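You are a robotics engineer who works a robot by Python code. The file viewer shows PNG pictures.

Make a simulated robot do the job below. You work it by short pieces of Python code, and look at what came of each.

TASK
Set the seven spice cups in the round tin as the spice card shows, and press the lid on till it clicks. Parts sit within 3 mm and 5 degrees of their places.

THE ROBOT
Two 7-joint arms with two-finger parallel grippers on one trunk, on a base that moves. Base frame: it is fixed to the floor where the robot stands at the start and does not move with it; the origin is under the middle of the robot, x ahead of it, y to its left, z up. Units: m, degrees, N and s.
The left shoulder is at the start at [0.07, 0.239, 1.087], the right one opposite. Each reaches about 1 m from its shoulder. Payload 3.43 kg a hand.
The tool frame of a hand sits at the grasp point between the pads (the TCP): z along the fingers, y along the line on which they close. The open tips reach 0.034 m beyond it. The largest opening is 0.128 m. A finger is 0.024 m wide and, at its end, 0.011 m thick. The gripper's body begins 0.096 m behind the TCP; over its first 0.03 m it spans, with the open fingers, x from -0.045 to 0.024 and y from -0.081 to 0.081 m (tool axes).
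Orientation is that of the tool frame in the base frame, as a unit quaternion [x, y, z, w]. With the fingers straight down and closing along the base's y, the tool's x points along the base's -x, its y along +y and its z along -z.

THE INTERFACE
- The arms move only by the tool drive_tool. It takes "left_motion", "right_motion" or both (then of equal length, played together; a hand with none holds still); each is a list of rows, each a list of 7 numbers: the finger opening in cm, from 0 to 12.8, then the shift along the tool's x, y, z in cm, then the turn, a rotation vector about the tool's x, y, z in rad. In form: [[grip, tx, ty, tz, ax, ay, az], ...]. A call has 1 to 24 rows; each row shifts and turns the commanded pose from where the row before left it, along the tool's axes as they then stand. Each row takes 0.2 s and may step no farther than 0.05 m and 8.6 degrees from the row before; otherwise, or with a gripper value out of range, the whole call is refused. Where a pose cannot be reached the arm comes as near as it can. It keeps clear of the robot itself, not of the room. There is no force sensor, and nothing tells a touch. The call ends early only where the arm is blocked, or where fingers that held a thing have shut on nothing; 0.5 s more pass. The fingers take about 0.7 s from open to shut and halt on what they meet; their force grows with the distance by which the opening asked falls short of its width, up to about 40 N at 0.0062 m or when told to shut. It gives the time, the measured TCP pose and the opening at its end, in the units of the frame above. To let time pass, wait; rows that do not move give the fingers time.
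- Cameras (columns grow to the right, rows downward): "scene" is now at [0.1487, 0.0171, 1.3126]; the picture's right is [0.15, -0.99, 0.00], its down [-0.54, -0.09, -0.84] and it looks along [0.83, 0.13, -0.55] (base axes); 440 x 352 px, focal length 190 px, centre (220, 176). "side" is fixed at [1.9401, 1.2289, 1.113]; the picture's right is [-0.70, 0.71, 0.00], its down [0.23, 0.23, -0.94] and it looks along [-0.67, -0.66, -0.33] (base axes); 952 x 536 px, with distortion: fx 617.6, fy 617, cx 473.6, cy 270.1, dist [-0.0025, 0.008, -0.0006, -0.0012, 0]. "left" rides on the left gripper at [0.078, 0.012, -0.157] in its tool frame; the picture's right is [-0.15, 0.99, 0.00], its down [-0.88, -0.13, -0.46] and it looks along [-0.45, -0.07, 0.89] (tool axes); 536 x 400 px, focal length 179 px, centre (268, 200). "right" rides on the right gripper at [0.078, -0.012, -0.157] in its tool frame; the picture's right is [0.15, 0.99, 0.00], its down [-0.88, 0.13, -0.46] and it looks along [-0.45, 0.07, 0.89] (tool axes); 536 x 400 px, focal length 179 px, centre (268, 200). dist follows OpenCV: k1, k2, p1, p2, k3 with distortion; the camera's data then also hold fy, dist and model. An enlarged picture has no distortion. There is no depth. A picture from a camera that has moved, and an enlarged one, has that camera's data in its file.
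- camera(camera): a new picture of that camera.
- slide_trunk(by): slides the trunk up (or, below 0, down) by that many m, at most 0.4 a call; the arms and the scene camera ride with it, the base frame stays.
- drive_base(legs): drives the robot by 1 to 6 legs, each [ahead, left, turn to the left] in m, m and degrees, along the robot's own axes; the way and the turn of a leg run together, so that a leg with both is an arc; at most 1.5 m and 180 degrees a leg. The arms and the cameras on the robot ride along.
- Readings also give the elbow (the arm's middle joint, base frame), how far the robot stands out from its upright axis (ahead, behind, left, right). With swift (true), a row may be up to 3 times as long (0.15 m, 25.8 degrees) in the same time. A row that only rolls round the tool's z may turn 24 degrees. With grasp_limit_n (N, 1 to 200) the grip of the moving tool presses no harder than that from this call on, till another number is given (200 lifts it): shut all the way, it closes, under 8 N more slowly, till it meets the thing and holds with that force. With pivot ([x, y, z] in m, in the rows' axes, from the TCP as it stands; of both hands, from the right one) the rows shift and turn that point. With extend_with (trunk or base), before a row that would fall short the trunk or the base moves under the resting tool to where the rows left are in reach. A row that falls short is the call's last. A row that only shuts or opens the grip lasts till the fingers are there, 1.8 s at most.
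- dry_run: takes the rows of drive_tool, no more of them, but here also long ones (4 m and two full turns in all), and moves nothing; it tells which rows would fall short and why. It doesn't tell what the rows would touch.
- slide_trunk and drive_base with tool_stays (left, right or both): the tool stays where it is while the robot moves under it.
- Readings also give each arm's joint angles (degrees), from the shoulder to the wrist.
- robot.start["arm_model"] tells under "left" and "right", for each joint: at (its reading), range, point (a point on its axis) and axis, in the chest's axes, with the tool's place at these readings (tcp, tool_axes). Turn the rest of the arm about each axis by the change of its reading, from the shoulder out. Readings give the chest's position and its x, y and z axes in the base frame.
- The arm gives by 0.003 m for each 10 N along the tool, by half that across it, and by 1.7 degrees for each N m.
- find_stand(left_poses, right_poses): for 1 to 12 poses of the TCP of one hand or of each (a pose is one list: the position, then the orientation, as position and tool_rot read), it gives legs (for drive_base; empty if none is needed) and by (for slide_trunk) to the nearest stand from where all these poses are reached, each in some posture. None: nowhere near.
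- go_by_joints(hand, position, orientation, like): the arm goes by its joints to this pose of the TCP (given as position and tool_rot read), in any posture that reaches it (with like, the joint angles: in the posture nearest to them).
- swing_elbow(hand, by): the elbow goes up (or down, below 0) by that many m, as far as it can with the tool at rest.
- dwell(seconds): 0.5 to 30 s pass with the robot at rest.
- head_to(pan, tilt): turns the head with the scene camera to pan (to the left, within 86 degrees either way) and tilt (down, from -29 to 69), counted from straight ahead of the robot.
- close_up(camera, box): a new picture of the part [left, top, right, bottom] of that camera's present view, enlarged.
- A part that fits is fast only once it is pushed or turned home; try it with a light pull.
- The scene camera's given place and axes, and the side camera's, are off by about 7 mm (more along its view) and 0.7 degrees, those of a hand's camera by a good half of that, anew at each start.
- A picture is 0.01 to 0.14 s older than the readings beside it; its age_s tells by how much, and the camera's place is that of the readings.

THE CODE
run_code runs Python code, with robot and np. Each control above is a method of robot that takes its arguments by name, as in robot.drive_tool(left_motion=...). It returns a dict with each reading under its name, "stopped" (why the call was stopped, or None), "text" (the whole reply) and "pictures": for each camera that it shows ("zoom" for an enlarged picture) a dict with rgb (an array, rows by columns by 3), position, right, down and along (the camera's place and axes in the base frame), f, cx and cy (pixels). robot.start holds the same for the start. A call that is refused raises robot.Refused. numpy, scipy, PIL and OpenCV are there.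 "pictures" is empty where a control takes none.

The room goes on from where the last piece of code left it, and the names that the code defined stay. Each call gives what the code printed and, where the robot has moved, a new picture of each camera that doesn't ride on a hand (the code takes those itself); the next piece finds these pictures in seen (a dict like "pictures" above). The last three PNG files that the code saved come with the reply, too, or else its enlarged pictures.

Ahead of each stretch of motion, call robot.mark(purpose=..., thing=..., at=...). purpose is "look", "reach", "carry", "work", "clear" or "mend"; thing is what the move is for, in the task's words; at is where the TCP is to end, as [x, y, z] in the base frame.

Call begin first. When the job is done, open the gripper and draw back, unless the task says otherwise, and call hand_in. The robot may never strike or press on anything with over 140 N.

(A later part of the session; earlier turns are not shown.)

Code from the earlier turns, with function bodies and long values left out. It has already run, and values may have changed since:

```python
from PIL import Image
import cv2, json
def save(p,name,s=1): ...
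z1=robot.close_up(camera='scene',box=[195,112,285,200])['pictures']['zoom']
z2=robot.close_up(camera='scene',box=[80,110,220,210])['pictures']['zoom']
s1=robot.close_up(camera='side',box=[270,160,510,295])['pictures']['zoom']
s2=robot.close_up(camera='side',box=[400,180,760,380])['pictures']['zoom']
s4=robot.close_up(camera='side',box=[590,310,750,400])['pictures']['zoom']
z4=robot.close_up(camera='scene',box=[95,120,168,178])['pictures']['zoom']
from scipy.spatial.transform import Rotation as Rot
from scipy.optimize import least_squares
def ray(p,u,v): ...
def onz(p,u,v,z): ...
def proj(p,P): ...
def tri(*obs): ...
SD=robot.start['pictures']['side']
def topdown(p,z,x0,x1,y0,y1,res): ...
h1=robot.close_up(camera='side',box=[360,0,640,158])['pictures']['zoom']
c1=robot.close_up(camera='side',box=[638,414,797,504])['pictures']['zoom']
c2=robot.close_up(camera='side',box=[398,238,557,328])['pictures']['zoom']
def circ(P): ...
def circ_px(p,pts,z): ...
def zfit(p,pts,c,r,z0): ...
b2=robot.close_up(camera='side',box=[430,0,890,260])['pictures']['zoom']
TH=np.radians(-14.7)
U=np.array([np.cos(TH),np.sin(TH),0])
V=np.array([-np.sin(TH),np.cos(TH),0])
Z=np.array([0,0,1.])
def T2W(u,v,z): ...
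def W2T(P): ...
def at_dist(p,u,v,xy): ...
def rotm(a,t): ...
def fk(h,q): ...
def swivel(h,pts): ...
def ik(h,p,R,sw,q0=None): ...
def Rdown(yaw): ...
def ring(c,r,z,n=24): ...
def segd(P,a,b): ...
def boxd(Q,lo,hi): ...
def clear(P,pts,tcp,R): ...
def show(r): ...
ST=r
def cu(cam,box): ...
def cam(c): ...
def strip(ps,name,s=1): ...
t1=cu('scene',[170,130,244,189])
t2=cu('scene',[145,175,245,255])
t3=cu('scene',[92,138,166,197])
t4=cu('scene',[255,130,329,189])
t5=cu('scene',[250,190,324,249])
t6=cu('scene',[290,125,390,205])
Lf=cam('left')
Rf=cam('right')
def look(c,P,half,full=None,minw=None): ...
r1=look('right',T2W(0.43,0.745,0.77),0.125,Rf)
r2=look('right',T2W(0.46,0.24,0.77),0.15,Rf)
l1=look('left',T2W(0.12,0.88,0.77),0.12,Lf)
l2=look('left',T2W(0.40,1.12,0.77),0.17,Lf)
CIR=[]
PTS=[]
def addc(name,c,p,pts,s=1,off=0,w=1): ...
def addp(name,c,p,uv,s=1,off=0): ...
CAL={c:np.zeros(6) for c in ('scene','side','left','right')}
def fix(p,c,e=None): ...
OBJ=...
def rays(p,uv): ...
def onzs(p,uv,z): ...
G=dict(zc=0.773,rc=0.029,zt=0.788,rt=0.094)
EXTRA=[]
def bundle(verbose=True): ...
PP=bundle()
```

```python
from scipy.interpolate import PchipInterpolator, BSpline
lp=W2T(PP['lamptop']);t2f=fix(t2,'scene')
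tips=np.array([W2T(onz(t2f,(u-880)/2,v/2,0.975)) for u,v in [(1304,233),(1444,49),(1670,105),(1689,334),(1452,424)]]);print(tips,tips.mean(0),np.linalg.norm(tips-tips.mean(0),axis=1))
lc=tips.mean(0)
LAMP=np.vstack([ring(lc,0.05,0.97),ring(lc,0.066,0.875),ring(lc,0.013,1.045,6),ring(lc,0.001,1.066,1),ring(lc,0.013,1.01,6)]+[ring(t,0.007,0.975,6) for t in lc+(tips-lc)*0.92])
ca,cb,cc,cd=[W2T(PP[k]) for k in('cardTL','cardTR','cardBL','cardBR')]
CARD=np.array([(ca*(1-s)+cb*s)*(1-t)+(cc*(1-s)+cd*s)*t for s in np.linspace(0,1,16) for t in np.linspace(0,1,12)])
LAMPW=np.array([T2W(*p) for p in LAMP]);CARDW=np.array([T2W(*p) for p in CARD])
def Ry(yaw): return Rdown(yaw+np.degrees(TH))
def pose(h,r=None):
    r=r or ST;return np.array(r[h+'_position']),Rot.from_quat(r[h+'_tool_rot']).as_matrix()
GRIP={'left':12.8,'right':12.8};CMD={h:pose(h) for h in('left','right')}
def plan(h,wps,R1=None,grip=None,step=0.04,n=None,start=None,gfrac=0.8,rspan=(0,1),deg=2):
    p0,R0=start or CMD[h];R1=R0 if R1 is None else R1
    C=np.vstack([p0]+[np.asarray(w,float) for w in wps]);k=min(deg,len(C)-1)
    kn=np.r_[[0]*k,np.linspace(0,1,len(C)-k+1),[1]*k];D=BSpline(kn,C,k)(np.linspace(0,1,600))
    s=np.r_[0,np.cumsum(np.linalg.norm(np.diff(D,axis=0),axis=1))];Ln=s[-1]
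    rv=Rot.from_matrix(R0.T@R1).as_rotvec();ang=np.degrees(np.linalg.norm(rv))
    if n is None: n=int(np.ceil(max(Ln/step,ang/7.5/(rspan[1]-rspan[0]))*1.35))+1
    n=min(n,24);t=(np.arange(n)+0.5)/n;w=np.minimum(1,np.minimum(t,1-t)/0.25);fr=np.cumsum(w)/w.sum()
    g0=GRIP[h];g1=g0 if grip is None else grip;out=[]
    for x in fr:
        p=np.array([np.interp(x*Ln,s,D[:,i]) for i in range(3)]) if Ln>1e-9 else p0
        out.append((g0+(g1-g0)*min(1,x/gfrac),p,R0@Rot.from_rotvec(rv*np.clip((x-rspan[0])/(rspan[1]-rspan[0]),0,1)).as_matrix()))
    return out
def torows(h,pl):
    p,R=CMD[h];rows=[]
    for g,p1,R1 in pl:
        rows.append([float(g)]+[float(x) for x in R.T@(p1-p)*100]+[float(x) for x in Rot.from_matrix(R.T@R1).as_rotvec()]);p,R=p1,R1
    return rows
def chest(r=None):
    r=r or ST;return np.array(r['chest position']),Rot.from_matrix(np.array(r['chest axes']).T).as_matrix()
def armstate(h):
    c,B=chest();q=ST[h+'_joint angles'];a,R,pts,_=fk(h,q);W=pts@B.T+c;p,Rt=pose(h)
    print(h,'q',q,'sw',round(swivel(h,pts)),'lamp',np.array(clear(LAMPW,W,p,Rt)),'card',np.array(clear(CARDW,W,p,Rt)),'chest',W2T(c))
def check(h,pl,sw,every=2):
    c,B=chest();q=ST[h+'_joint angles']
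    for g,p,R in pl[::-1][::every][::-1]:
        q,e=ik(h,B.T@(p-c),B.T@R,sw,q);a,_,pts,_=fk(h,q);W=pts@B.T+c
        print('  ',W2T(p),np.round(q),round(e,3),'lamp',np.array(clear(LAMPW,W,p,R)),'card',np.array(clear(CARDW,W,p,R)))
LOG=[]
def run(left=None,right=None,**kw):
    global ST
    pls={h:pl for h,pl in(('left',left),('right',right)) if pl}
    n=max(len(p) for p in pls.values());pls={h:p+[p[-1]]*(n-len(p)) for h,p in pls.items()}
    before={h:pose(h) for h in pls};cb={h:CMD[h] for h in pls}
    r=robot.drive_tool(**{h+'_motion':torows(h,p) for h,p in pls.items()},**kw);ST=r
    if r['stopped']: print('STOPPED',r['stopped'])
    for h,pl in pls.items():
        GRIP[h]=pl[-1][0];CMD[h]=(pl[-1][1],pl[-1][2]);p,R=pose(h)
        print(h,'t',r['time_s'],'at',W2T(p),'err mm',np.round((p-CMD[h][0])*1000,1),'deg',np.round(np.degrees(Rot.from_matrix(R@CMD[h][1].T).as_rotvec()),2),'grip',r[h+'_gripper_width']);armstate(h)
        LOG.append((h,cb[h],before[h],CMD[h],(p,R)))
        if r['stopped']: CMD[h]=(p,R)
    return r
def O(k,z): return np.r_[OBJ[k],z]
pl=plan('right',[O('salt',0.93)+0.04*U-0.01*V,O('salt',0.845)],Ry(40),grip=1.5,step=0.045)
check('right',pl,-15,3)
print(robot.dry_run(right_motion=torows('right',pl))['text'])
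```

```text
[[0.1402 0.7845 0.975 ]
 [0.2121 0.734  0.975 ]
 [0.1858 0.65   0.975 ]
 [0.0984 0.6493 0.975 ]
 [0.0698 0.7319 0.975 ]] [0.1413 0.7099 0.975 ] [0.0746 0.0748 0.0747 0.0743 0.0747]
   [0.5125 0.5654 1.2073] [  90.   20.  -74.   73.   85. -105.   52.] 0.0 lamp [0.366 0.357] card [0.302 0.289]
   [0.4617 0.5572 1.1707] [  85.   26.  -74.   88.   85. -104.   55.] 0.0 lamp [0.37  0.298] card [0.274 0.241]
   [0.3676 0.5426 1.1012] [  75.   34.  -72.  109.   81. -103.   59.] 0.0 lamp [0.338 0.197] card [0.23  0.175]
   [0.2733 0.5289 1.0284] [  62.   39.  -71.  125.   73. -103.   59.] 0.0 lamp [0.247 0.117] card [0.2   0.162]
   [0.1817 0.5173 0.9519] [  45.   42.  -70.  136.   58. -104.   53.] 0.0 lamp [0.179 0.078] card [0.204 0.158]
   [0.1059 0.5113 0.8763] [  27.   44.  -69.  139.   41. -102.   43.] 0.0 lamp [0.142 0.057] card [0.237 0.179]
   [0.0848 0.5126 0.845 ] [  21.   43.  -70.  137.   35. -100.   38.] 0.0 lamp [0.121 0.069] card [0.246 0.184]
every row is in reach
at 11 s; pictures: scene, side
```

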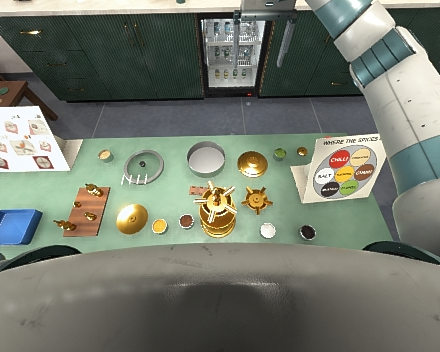

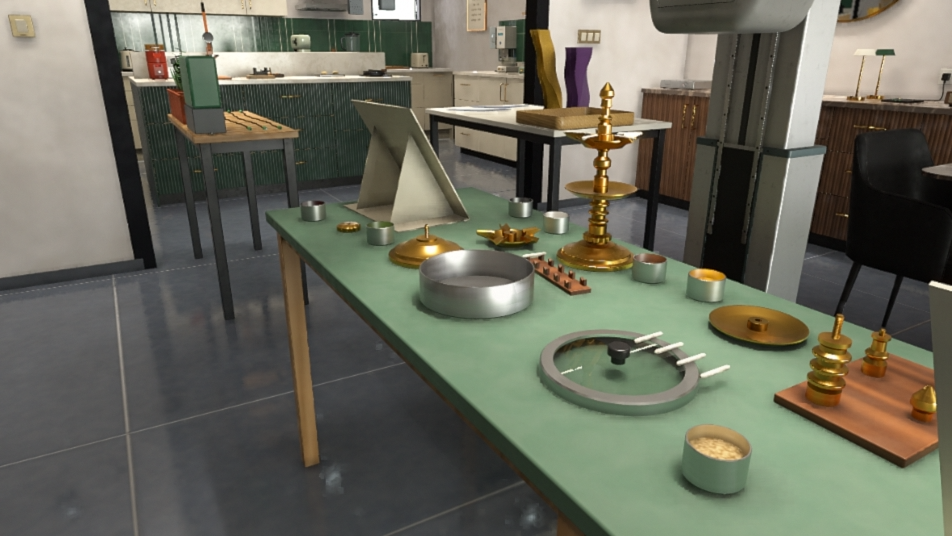

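```python
FT={}
for h,full in(('right',Rf),('left',Lf)):
    p,R=pose(h)
    FT[h]=[(look(h,p+R@np.array([0,s*0.068,0.034]),0.01,full),p,R,ST[h+'_gripper_width']) for s in(-1,1)]
robot.mark(purpose='reach',thing='salt spice cup',at=[float(x) for x in O('salt',0.797)])
r=run(right=pl)
Rf=cam('right');a1=look('right',O('salt',0.79),0.055,Rf);strip([Rf,a1],'a.png',1.6)
a2=look('side',O('salt',0.79),0.05);save(a2,'b.png')
strip([FT['right'][0][0],FT['right'][1][0]],'c.png',1.6)
```

```text
right t 15.8 at [0.0837 0.5144 0.8452] err mm [-0.6  2.   0.2] deg [ 0.14 -0.09 -0.12] grip 0.0151
right q [47.9, 44.6, -102.6, 137.3, 38.4, -85.6, 57.1] sw 9 lamp [0.123 0.068] card [0.222 0.186] chest [-0.1907  0.7029  1.3555]
at 16 s; pictures: scene, side, a.png, b.png, c.png
```

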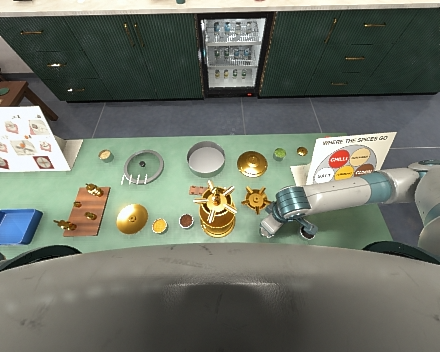

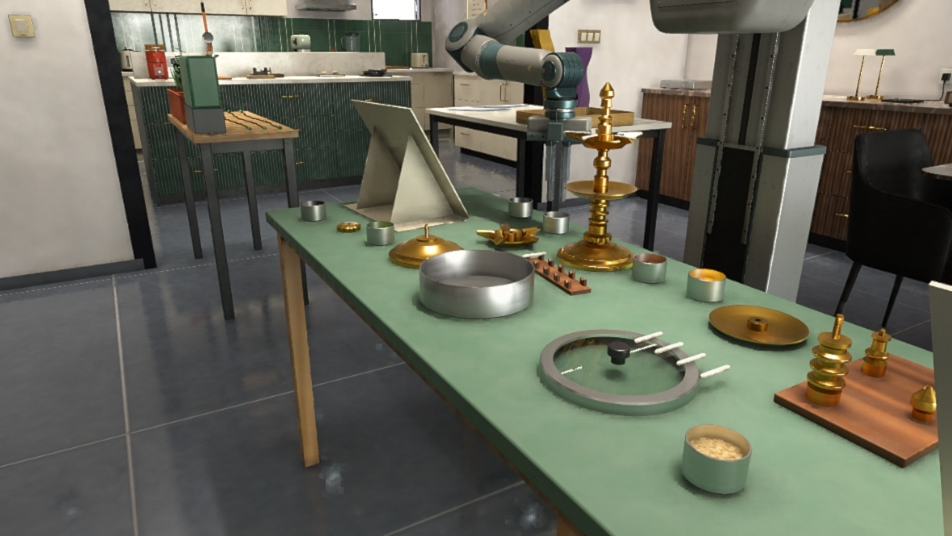

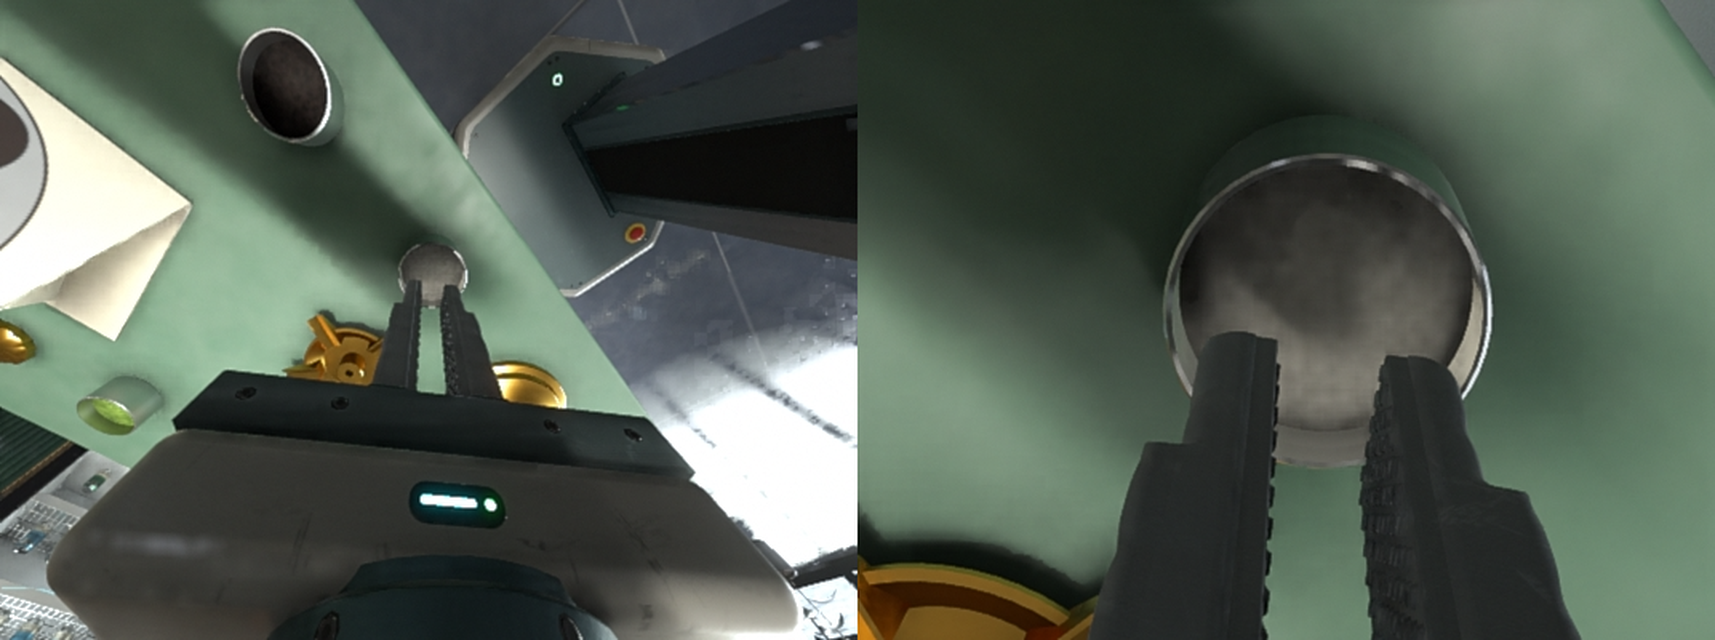

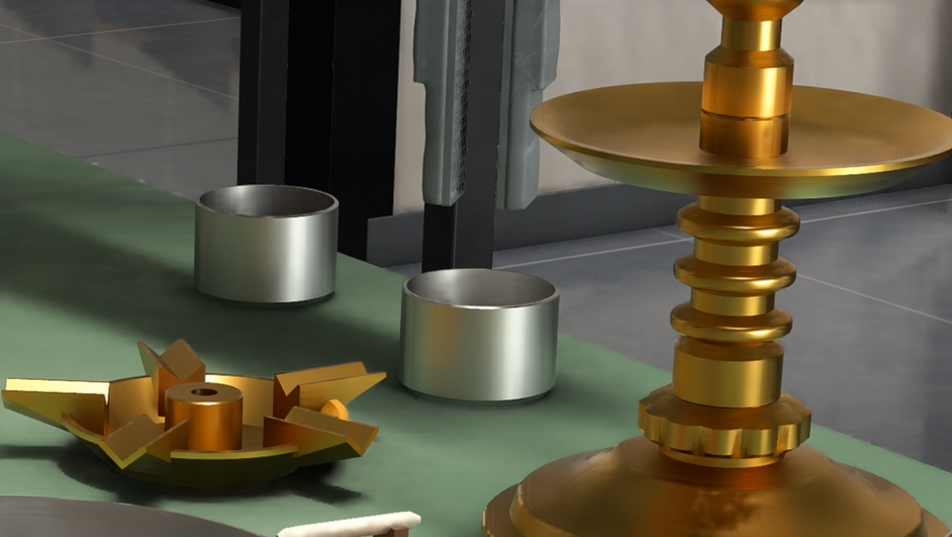

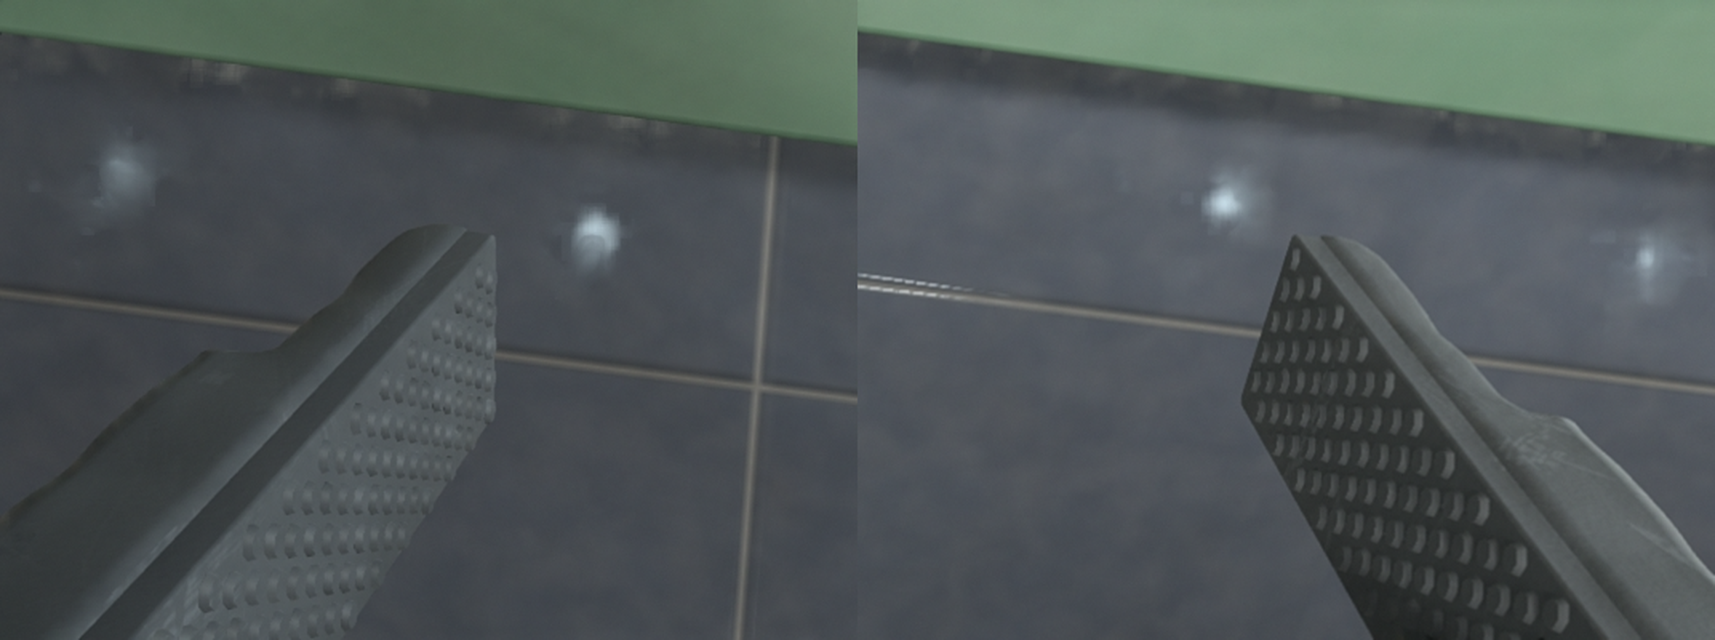

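```python
addc('salt','right',a1,[(1168,311),(1328,159),(1488,310),(1322,469),(1215,205),(1441,203),(1190,385),(1465,390)],1.6,857.6)
addc('mustard','right',Rf,[(240,72),(274,31),(329,100),(296,140)],1.6,w=0.6)
addc('salt','side',a2,[(404,287),(481,268),(557,290),(481,309)])
addc('mustard','side',a2,[(197,202),(267,184),(336,200),(267,217)])
KN=[]
def addk(c,p,P,uv,s=1,off=0,sig=0.0008): KN.append((c,p,np.array(P),np.array([(uv[0]-off)/s,uv[1]/s]),sig))
def kres(cal,g):
    return np.concatenate([(proj(fix(p,c,cal[c]),P)-uv)/p['f']*np.linalg.norm(P-p['position'])/sig for c,p,P,uv,sig in KN])
def intool(pic,c,p,R,uv,z=0.034):
    o,d=ray(fix(pic,c),*uv);o=R.T@(o-p);d=R.T@d;return o+d*(z-o[2])/d[2]
(f0,p,R,w),(f1,_,_,_)=FT['right']
for pic,uv,off,sx,sy in[(f0,(495,236),0,1,-1),(f0,(495,415),0,-1,-1),(f1,(1295,235),857.6,1,1),(f1,(1242,402),857.6,-1,1)]:
    print(intool(pic,'right',p,R,((uv[0]-off)/1.6,uv[1]/1.6)))
    addk('right',pic,p+R@np.array([sx*0.012,sy*(w/2+0.0003),0.034]),uv,1.6,off,0.0012)
p,R=pose('right')
for uv,sy in[((1277,339),-1),((1385,355),1)]:
    print(intool(a1,'right',p,R,((uv[0]-857.6)/1.6,uv[1]/1.6)))
print('side tip mid',proj(fix(a2,'side'),p+R@np.array([0,0,0.034])))
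addk('side',a2,p+R@np.array([0,0,0.034]),(478,204),sig=0.0015)
EXTRA[:]=[kres]
PP=bundle();print(kres(CAL,G))
print('cam in tool',R.T@(a1['position']-p),FT['right'][0][2].T@(f0['position']-FT['right'][0][1]))
```

```text
[ 0.0119 -0.0612  0.034 ]
[-0.0107 -0.0609  0.034 ]
[0.0122 0.0654 0.034 ]
[-0.0106  0.0654  0.034 ]
[ 0.0116 -0.0053  0.034 ]
[0.0114 0.0109 0.034 ]
side tip mid [490.0009 189.0835]
tin scene 0.4; turmeric scene 0.25; cumin scene 0.35; coriander scene 0.35; fennel scene 0.28; salt scene 0.34; mustard scene 0.32; tin right 0.57; chilli right 0.44; fennel right 0.24; turmeric left 0.22; cumin left 0.24; coriander left 0.19; coriander side 0.25; tin side 0.18; chilli side 0.36; fennel side 0.62; mustard side 0.31; salt side 0.74; cumin side 0.58; turmeric side 0.29; mustard scene 0.15; salt scene 2.59; tin scene 2.39; cumin scene 0.34; turmeric scene 0.48; salt right 0.29; mustard right 0.62; salt side 0.51; mustard side 0.42; cardTR side [-0.9 -4.1]; 
scene [-1.2  1.7 -9.3] [-0.02 -0.28  0.88]
side [ 0.8  0.4 -6.3] [-0.26  0.02 -0.07]
left [ 5.8  0.3 -5.6] [-0.02  0.14  0.14]
right [-4.5  0.6 -4.8] [0.18 0.41 0.21]
{'zc': 0.7753, 'rc': 0.0283, 'zt': 0.7893, 'rt': 0.0914} [0.0014 0.0001 0.0014 0.0003 0.0008 0.001 ]
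tin [1.2722 0.5799] [0.4336 0.7598]
turmeric [1.0101 0.8449] [0.1128 0.9496]
cumin [0.9988 0.7359] [0.1296 0.8413]
coriander [1.4394 1.0552] [0.4747 1.262 ]
fennel [1.1949 0.2242] [0.4491 0.3961]
chilli [ 1.1898 -0.043 ] [0.512  0.1364]
salt [0.8677 0.4317] [0.0799 0.5138]
mustard [0.8155 0.2828] [0.0673 0.3565]
[ 0.3398 -0.1574  0.1126  0.5926  0.1474 -0.3859  0.0323  0.2314  0.1696 -2.3958]
cam in tool [ 0.0773 -0.0105 -0.1572] [ 0.0783 -0.0103 -0.1569]
at 16 s; pictures: none, as the robot has not moved
```

```python
def camB(p): return np.array([p['right'],p['down'],p['along']]).T
def cdir(p,uv): return np.array([(uv[0]-p['cx'])/p['f'],(uv[1]-p['cy'])/p['f'],1.])
def tipcal(obs,Bt):
    # obs: (pic,uv,sx,sy,w); Bt camera axes in tool frame (prior)
    def f(x):
        Rc=(Bt@Rot.from_rotvec(x[3:6]).as_matrix()).T;res=[x[3:6]/np.radians(0.3)]
        for pic,uv,sx,sy,w in obs:
            P=x[:3]+Rc@np.array([sx*x[6],sy*(w/2+x[7]),0]);res.append((P[:2]-cdir(pic,uv)[:2]*P[2])/0.0002)
        return np.concatenate(res)
    s=least_squares(f,[0,-0.02,0.2,0,0,0,0.012,0]);print(s.x,np.degrees(s.x[3:6]),np.round(s.fun,1));return s.x[:3]
def S(uv,s=1.6,off=0): return ((uv[0]-off)/s,uv[1]/s)
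TIP={}
TIP['right']=tipcal([(f0,S((495,236)),1,-1,w),(f0,S((495,415)),-1,-1,w),(f1,S((1295,235),off=857.6),1,1,w),(f1,S((1242,402),off=857.6),-1,1,w),(a1,S((1277,339),off=857.6),1,-1,0.0151),(a1,S((1385,355),off=857.6),1,1,0.0151)],R.T@camB(fix(a1,'right')))
def tipW(q,h): return q['position']+camB(q)@TIP[h]
def circ3(q,uv,r,z0):
    c,r1,e=circ(onzs(q,uv,z0));o=q['position'];return o+(np.r_[c,z0]-o)*r/r1,e
q=fix(a1,'right');uv=[c for c in CIR if c[2] is a1][0][3]
for rr in(0.028,0.0283,0.0286):
    X,e=circ3(q,uv,rr,0.775);print(rr,X,e,'rel',(X-tipW(q,'right'))*1000)
print(tipW(q,'right'),pose('right')[0])
qs=fix(a2,'side');X,e=circ3(q,uv,0.0283,0.775);print(proj(qs,X)-proj(qs,tipW(q,'right')),'seen',(480.5-478,288.5-204))
```

```text
[ 0.0018 -0.0168  0.212   0.0006 -0.0075 -0.0037  0.0116  0.0008] [ 0.034  -0.4295 -0.2135] [ 0.1 -1.4 -0.7  0.2 -0.1 -1.3  0.3 -0.8 -0.3 -0.3 -0.4  1.   0.6  1.1 -0.1]
0.028 [0.867  0.4313 0.7777] 0.0002823755120036765 rel [ -5.1165  -1.014  -32.453 ]
0.0283 [0.8677 0.4318 0.7752] 0.0002823755120036765 rel [ -4.4722  -0.5053 -34.9069]
0.0286 [0.8683 0.4323 0.7727] 0.0002823755120036765 rel [ -3.8279   0.0033 -37.3608]
[0.8721 0.4323 0.8101] [0.8715 0.4313 0.8452]
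[ 1.9869 90.4069] seen (2.5, 84.5)
at 16 s; pictures: none, as the robot has not moved
```

```python
RC=0.028
tgt=CMD['right'][0]+np.array([-0.0051,-0.001,-0.0428])
pl=plan('right',[tgt+Z*0.025,tgt],n=5)
pl+=[(3.6,)+pl[-1][1:]]
r=run(right=pl,grasp_limit_n=20)
Rf=cam('right');a1=look('right',O('salt',0.778),0.05,Rf);strip([Rf,a1],'a.png',1.6)
a2=look('side',O('salt',0.79),0.05);save(a2,'b.png')
```

```text
right t 17.4 at [0.079  0.5128 0.8096] err mm [-0.5  2.7  7.4] deg [-0.58 -0.01 -0.01] grip 0.0354
right q [44.7, 43.8, -103.8, 132.7, 34.5, -83.2, 55.8] sw 10 lamp [0.102 0.074] card [0.221 0.177] chest [-0.1934  0.7047  1.3559]
at 17 s; pictures: scene, side, a.png, b.png
```

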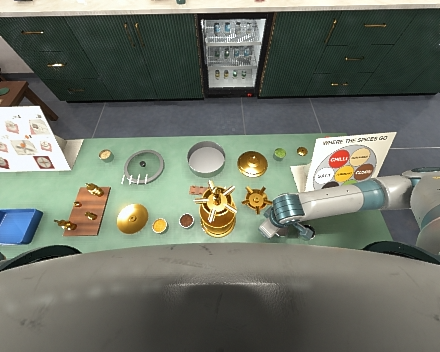

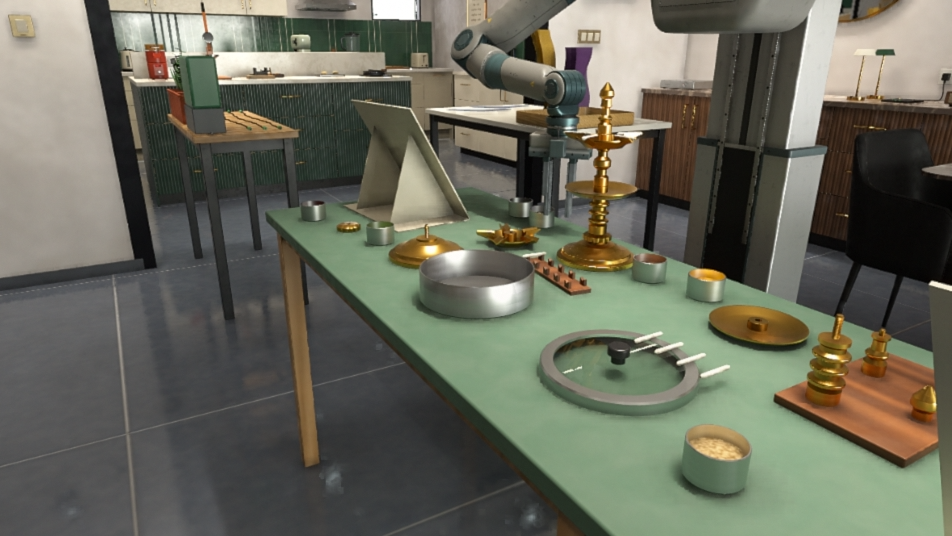

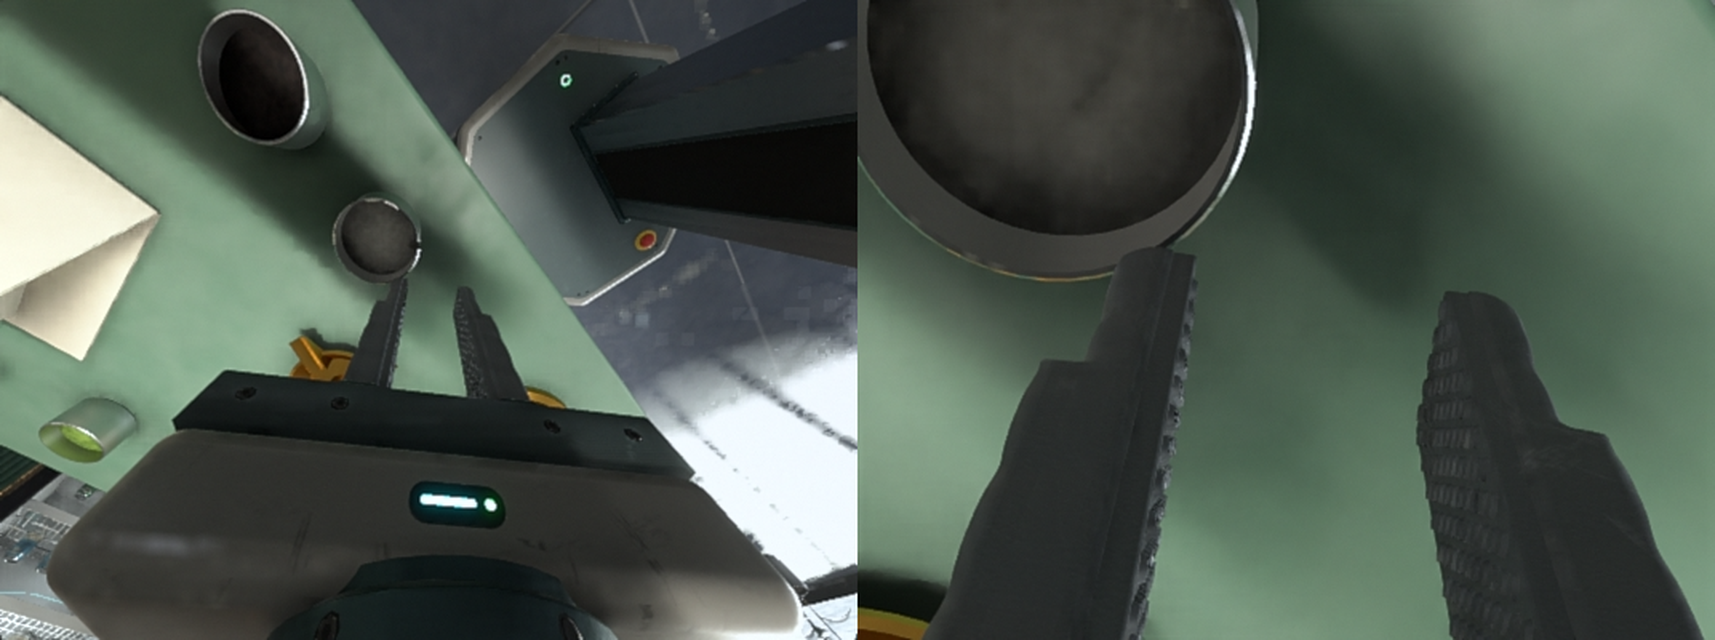

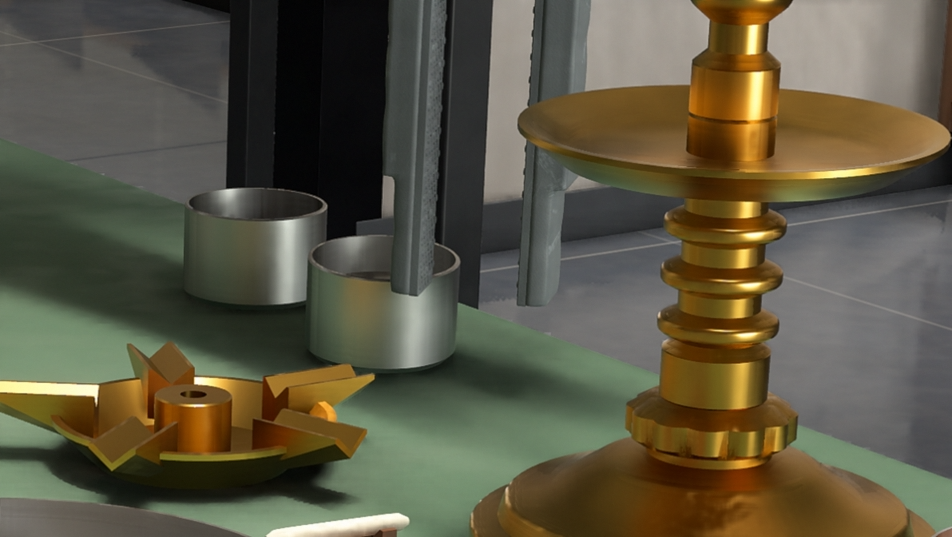

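```python
print(r['text'])
rr=robot.camera(camera='right');print(rr['text']);Rf=rr['pictures']['right']
print(Rf['position'],a1['position'],tipW(fix(Rf,'right'),'right'),tipW(fix(a1,'right'),'right'))
uv=np.array([(335,237),(378,198),(420,243),(378,283)])/1.6
X,e=circ3(fix(Rf,'right'),uv,RC,0.777);print(X,W2T(X))
a1=look('right',X,0.06,Rf);strip([Rf,a1],'a.png',1.6)
a2=look('side',X,0.05);save(a2,'b.png')
```

```text
time_s: 17.4
left_position: [1.1048, 1.2133, 1.283]
left_tool_rot: [0.14, 0.99, 0.0, -0.001]
left_gripper_width: 0.1277
left_joint angles: [44.4, 119.7, -39.7, 113.7, 112.4, -89.3, 3.3]
left_elbow: [0.7774, 1.295, 1.5133]
right_position: [0.8665, 0.431, 0.8096]
right_tool_rot: [-0.219, 0.976, -0.005, -0.001]
right_gripper_width: 0.0354
right_joint angles: [44.7, 43.8, -103.8, 132.7, 34.5, -83.2, 55.8]
right_elbow: [0.7977, 0.1103, 1.1155]
right joints allow a turn about the tool's z of: [210.0, -260.0]
trunk travel left (down, up): [-0.836, 0.104]
robot x, y, heading: [0.6505, 0.6869, -16.0]
stands out: [0.376, 0.299, 0.716, 0.587]
chest position: [0.6517, 0.6857, 1.3559]
chest axes: [[0.9613, -0.2755, -0.0007], [0.2755, 0.9613, -0.0021], [0.0013, 0.0018, 1.0]]
head pan, tilt: [0.0, 61.9]
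taken
[0.8001 0.3902 0.9682] [0.8001 0.3902 0.9682] [0.8667 0.4315 0.7757] [0.8667 0.4315 0.7757]
[0.8531 0.3793 0.7798] [0.0791 0.4594 0.7798]
at 17 s; pictures: a.png, b.png
```

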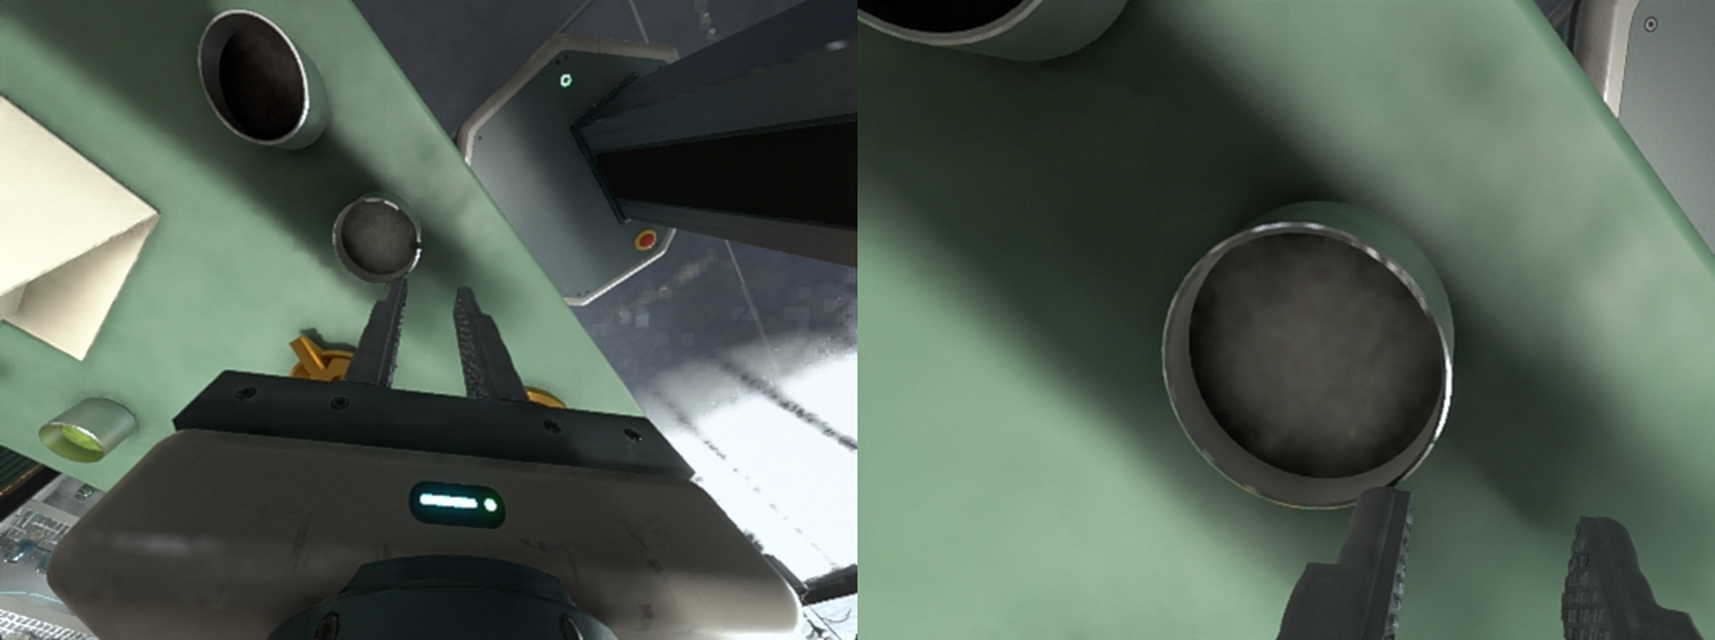

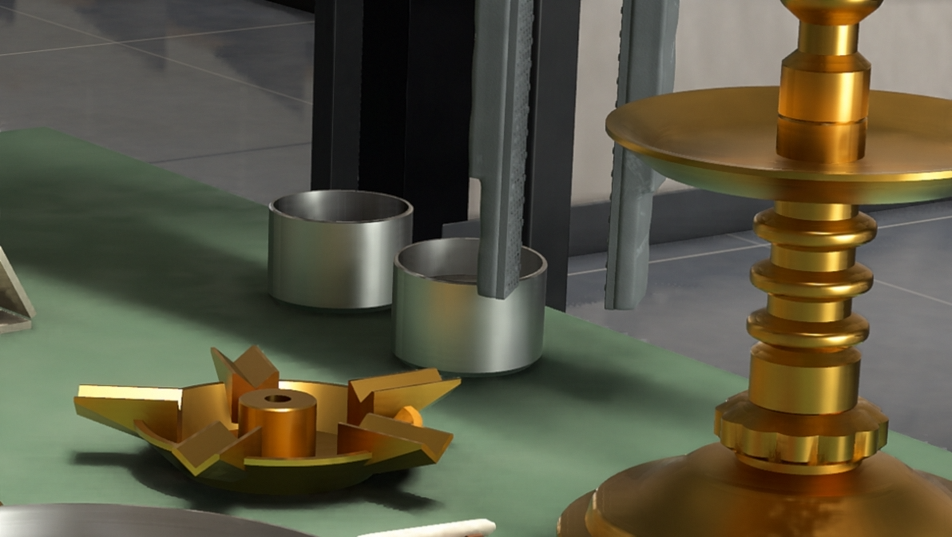

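```python
r=robot.dwell(seconds=0.5);ST=r
print(r['time_s'],r['right_position'],r['right_tool_rot'],r['right_gripper_width'],r['right_joint angles'],CMD['right'][0])
sd=cam('side')
d=np.abs(cv2.GaussianBlur(np.array(sd['rgb']).astype(np.float32),(3,3),0)-cv2.GaussianBlur(np.array(SD['rgb']).astype(np.float32),(3,3),0))
Image.fromarray(np.clip(d*4,0,255).astype(np.uint8)).save('c.png')
Rf=cam('right');a1=look('right',X,0.06,Rf);strip([Rf,a1],'a.png',1.6)
```

```text
17.9 [0.8664, 0.4309, 0.8096] [-0.219, 0.976, -0.005, -0.001] 0.0355 [44.7, 43.7, -103.8, 132.7, 34.5, -83.3, 55.8] [0.867  0.4283 0.8022]
at 18 s; pictures: scene, side, c.png, a.png
```

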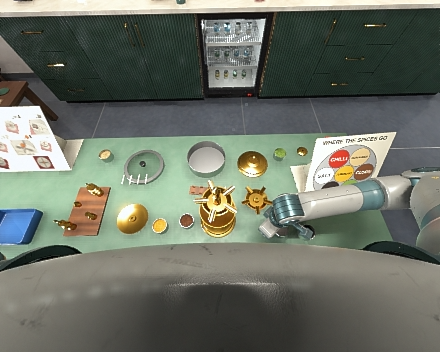

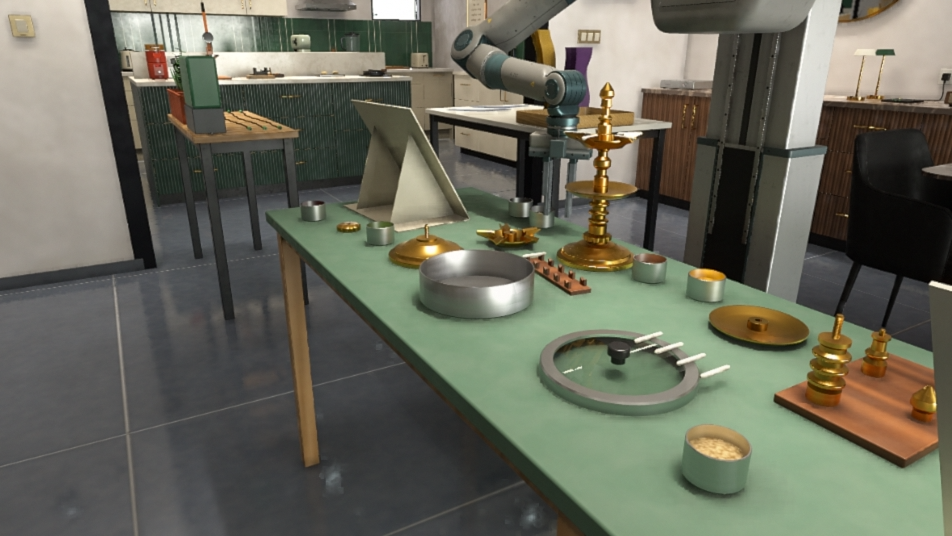

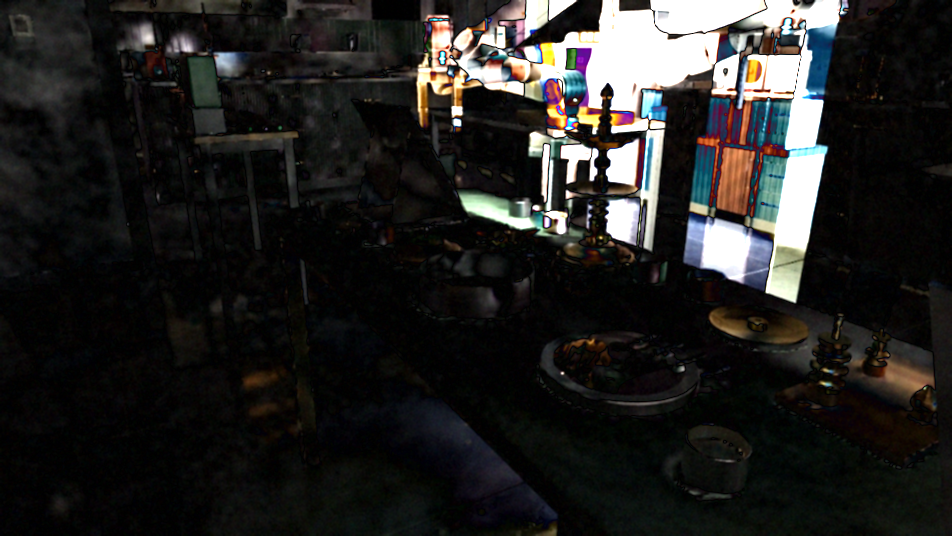

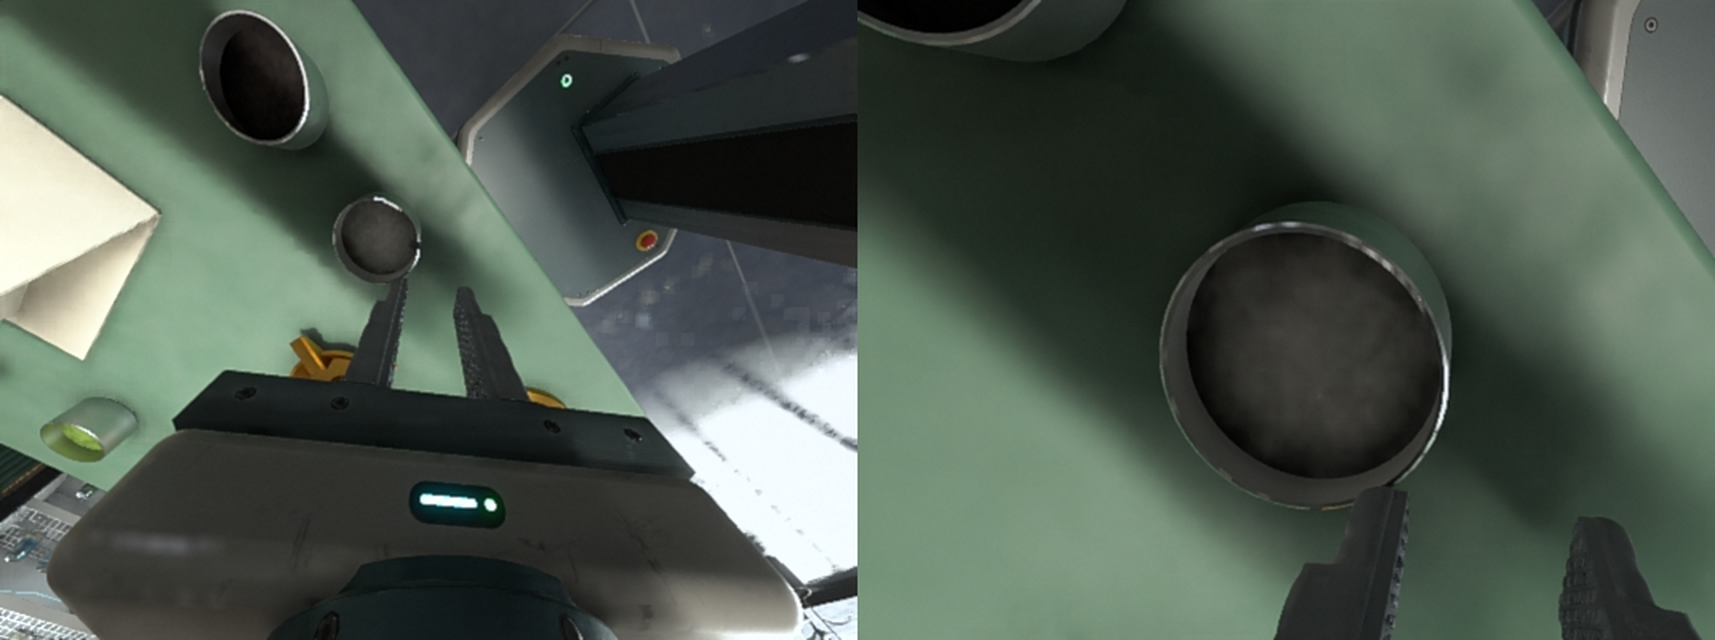

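```python
c,B=chest()
qa=[47.9, 44.6, -102.6, 137.3, 38.4, -85.6, 57.1];qb=ST['right_joint angles']
pa,Ra,pts,_=fk('right',qa);pb,Rb,ptsb,axb=fk('right',qb)
print(B@(pb-pa)*1000,np.degrees(Rot.from_matrix(B@Rb@Ra.T@B.T).as_rotvec()))
for sw in (8,9,10,11):
    qq,e=ik('right',pa+B.T@np.array([-0.0051,-0.001,-0.0428]),Ra,sw,qb);print(sw,np.round(np.array(qb)-qq,2))
J=np.array([np.cross(axb[i],pb-ptsb[i]) for i in range(7)])
print('torque per N up',J@Z)
print(robot.dry_run(right_motion=[[3.6,0,0,1,0,0,0]])['text'])
print(robot.dry_run(right_motion=[[3.6,0,0,100,0,0,0]])['text'])
a2=look('side',pose('right')[0]+Z*0.1,0.25);save(a2,'a.png',1.5)
a3=look('scene',pose('right')[0]+Z*0.1,0.2);save(a3,'b.png',2)
```

```text
[ -4.2733  -0.2989 -35.9886] [-0.8723 -0.0189  0.1996]
8 [ 2.63 -0.88 -2.57  0.93  0.54 -0.92  2.19]
9 [ 1.53 -0.72 -1.2   0.93  0.46 -1.47  1.37]
10 [ 0.44 -0.53  0.16  0.93  0.38 -2.02  0.55]
11 [-0.64 -0.33  1.51  0.93  0.31 -2.57 -0.27]
torque per N up [ 0.2084 -0.0402  0.1726  0.2681 -0.0019 -0.0017 -0.    ]
every row is in reach
right hand would fall short: row 1 (row 1: the arm is stretched; short by 0.582 m and 0.0 degrees; no clear posture reaches the last pose from here; with extend_with the robot looks for a place from which the rows are in reach)
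at 18 s; pictures: scene, side, a.png, b.png
```

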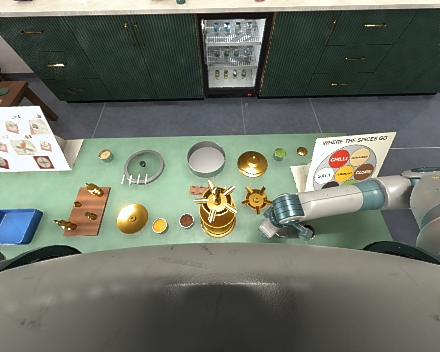

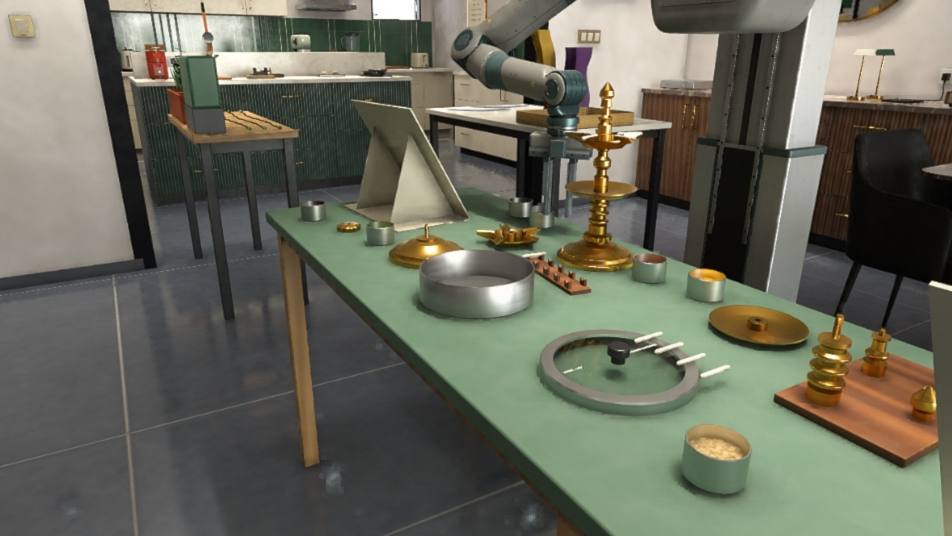

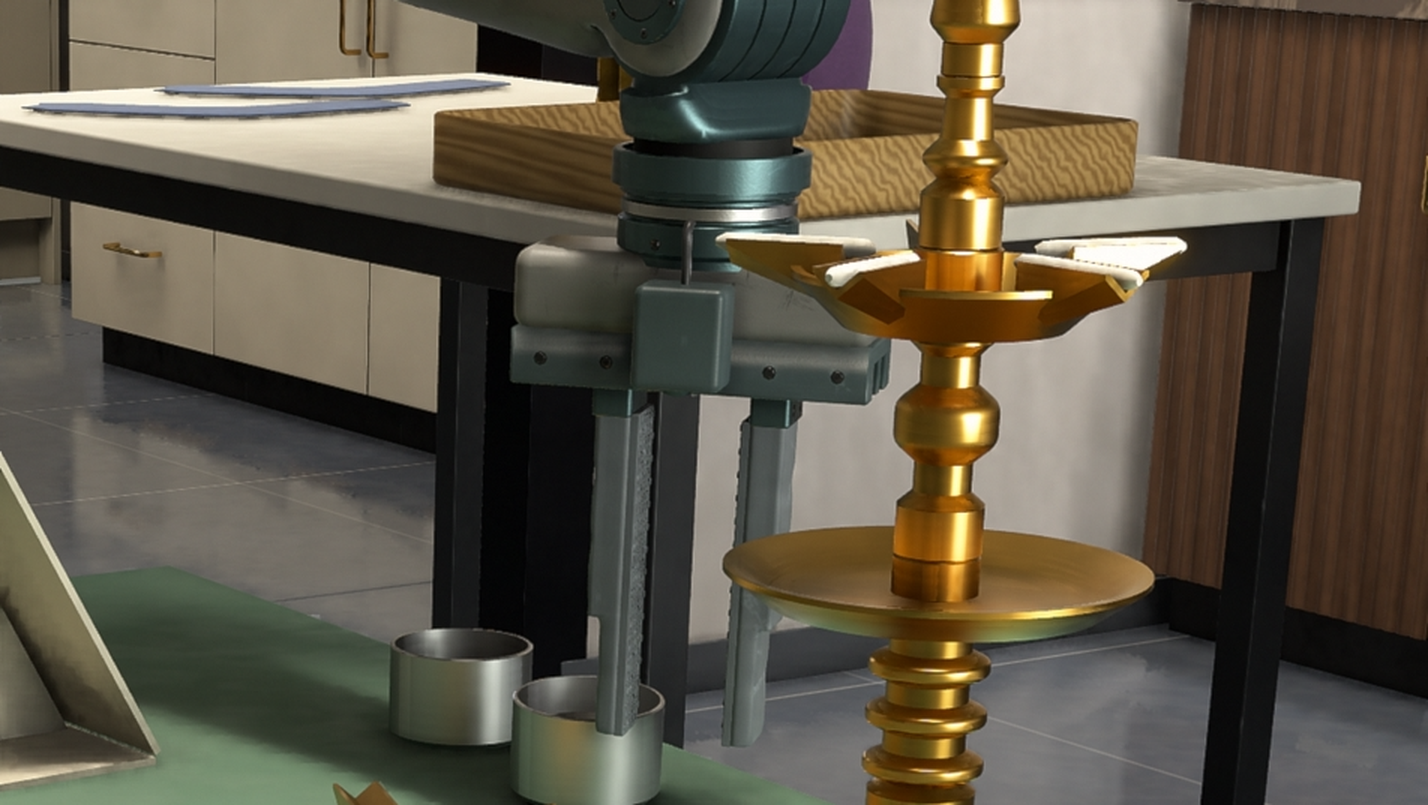

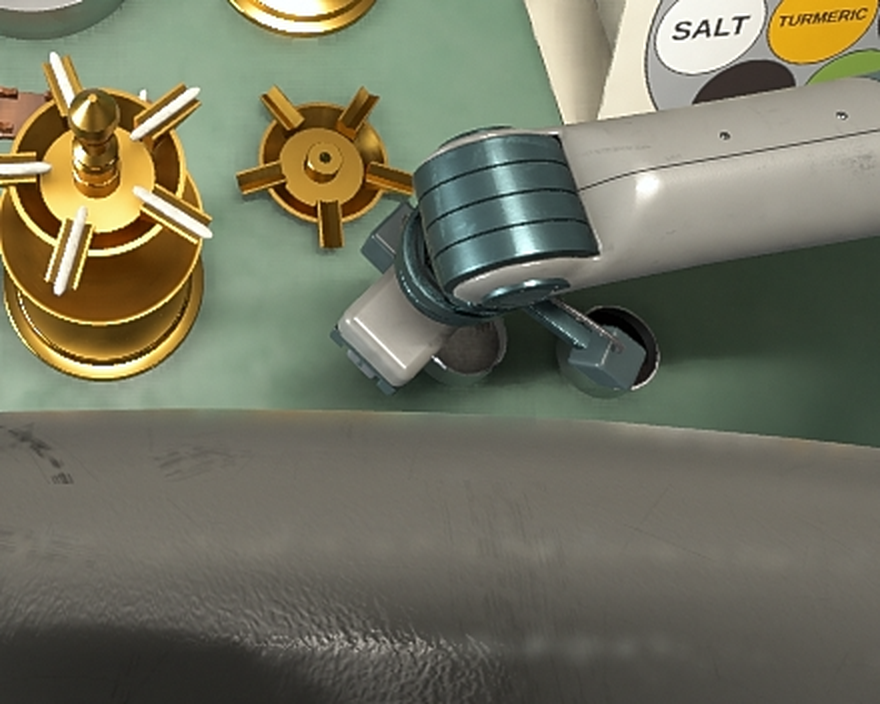

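```python
import re
def startprobe(h):
    c,B=chest();pb,Rb,ptsb,_=fk(h,ST[h+'_joint angles']);p,R=pose(h);out=[]
    sg=-1 if h=='right' else 1
    for d in [(0,0,-0.6),(0.1,0,-0.6),(0.3,0,-0.5),(0.7,0,0.3),(0.5,sg*0.5,0.3),(0.1,sg*0.9,0.3),(0.3,sg*0.1,1.1),(0.2,sg*0.3,1.1),(0,sg*0.5,-0.5),(0.6,sg*0.1,0.8)]:
        t=R.T@(B@np.array(d));tx=robot.dry_run(**{h+'_motion':[[3.6]+[float(x) for x in t*100]+[0,0,0]]})['text']
        m=re.search(r'short by ([\d.]+) m',tx);v=ptsb[5]+np.array(d)-ptsb[1]
        print(d,round(np.linalg.norm(v)-float(m.group(1)),4) if m else None,tx[36:110])
startprobe('right')
```

```text
(0, 0, -0.6) 0.7541 row 1: the arm is stretched; short by 0.18 m and 0.0 degrees; no clear pos
(0.1, 0, -0.6) 0.7562 row 1: the arm is stretched; short by 0.205 m and 0.0 degrees; the last po
(0.3, 0, -0.5) 0.7603 row 1: the arm is stretched; short by 0.196 m and 0.0 degrees; the last po
(0.7, 0, 0.3) 0.7512 row 1: the arm is stretched; short by 0.157 m and 0.0 degrees; no clear po
(0.5, -0.5, 0.3) 0.7534 row 1: the arm is stretched; short by 0.08 m and 0.0 degrees; no clear pos
(0.1, -0.9, 0.3) 0.7462 row 1: the arm is stretched; short by 0.15 m and 0.0 degrees; no clear pos
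(0.3, -0.1, 1.1) -0.0741 row 1: joint 4 at its end (1 is at the shoulder); short by 1.014 m and 0.0
(0.2, -0.3, 1.1) -0.1265 row 1: joint 4 at its end (1 is at the shoulder); short by 1.048 m and 0.0
(0, -0.5, -0.5) 0.7419 row 1: joint 3 at its end (1 is at the shoulder); short by 0.203 m and 0.0
(0.6, -0.1, 0.8) 0.7529 row 1: joint 6 at its end (1 is at the shoulder); short by 0.192 m and 0.0
at 18 s; pictures: scene, side
```

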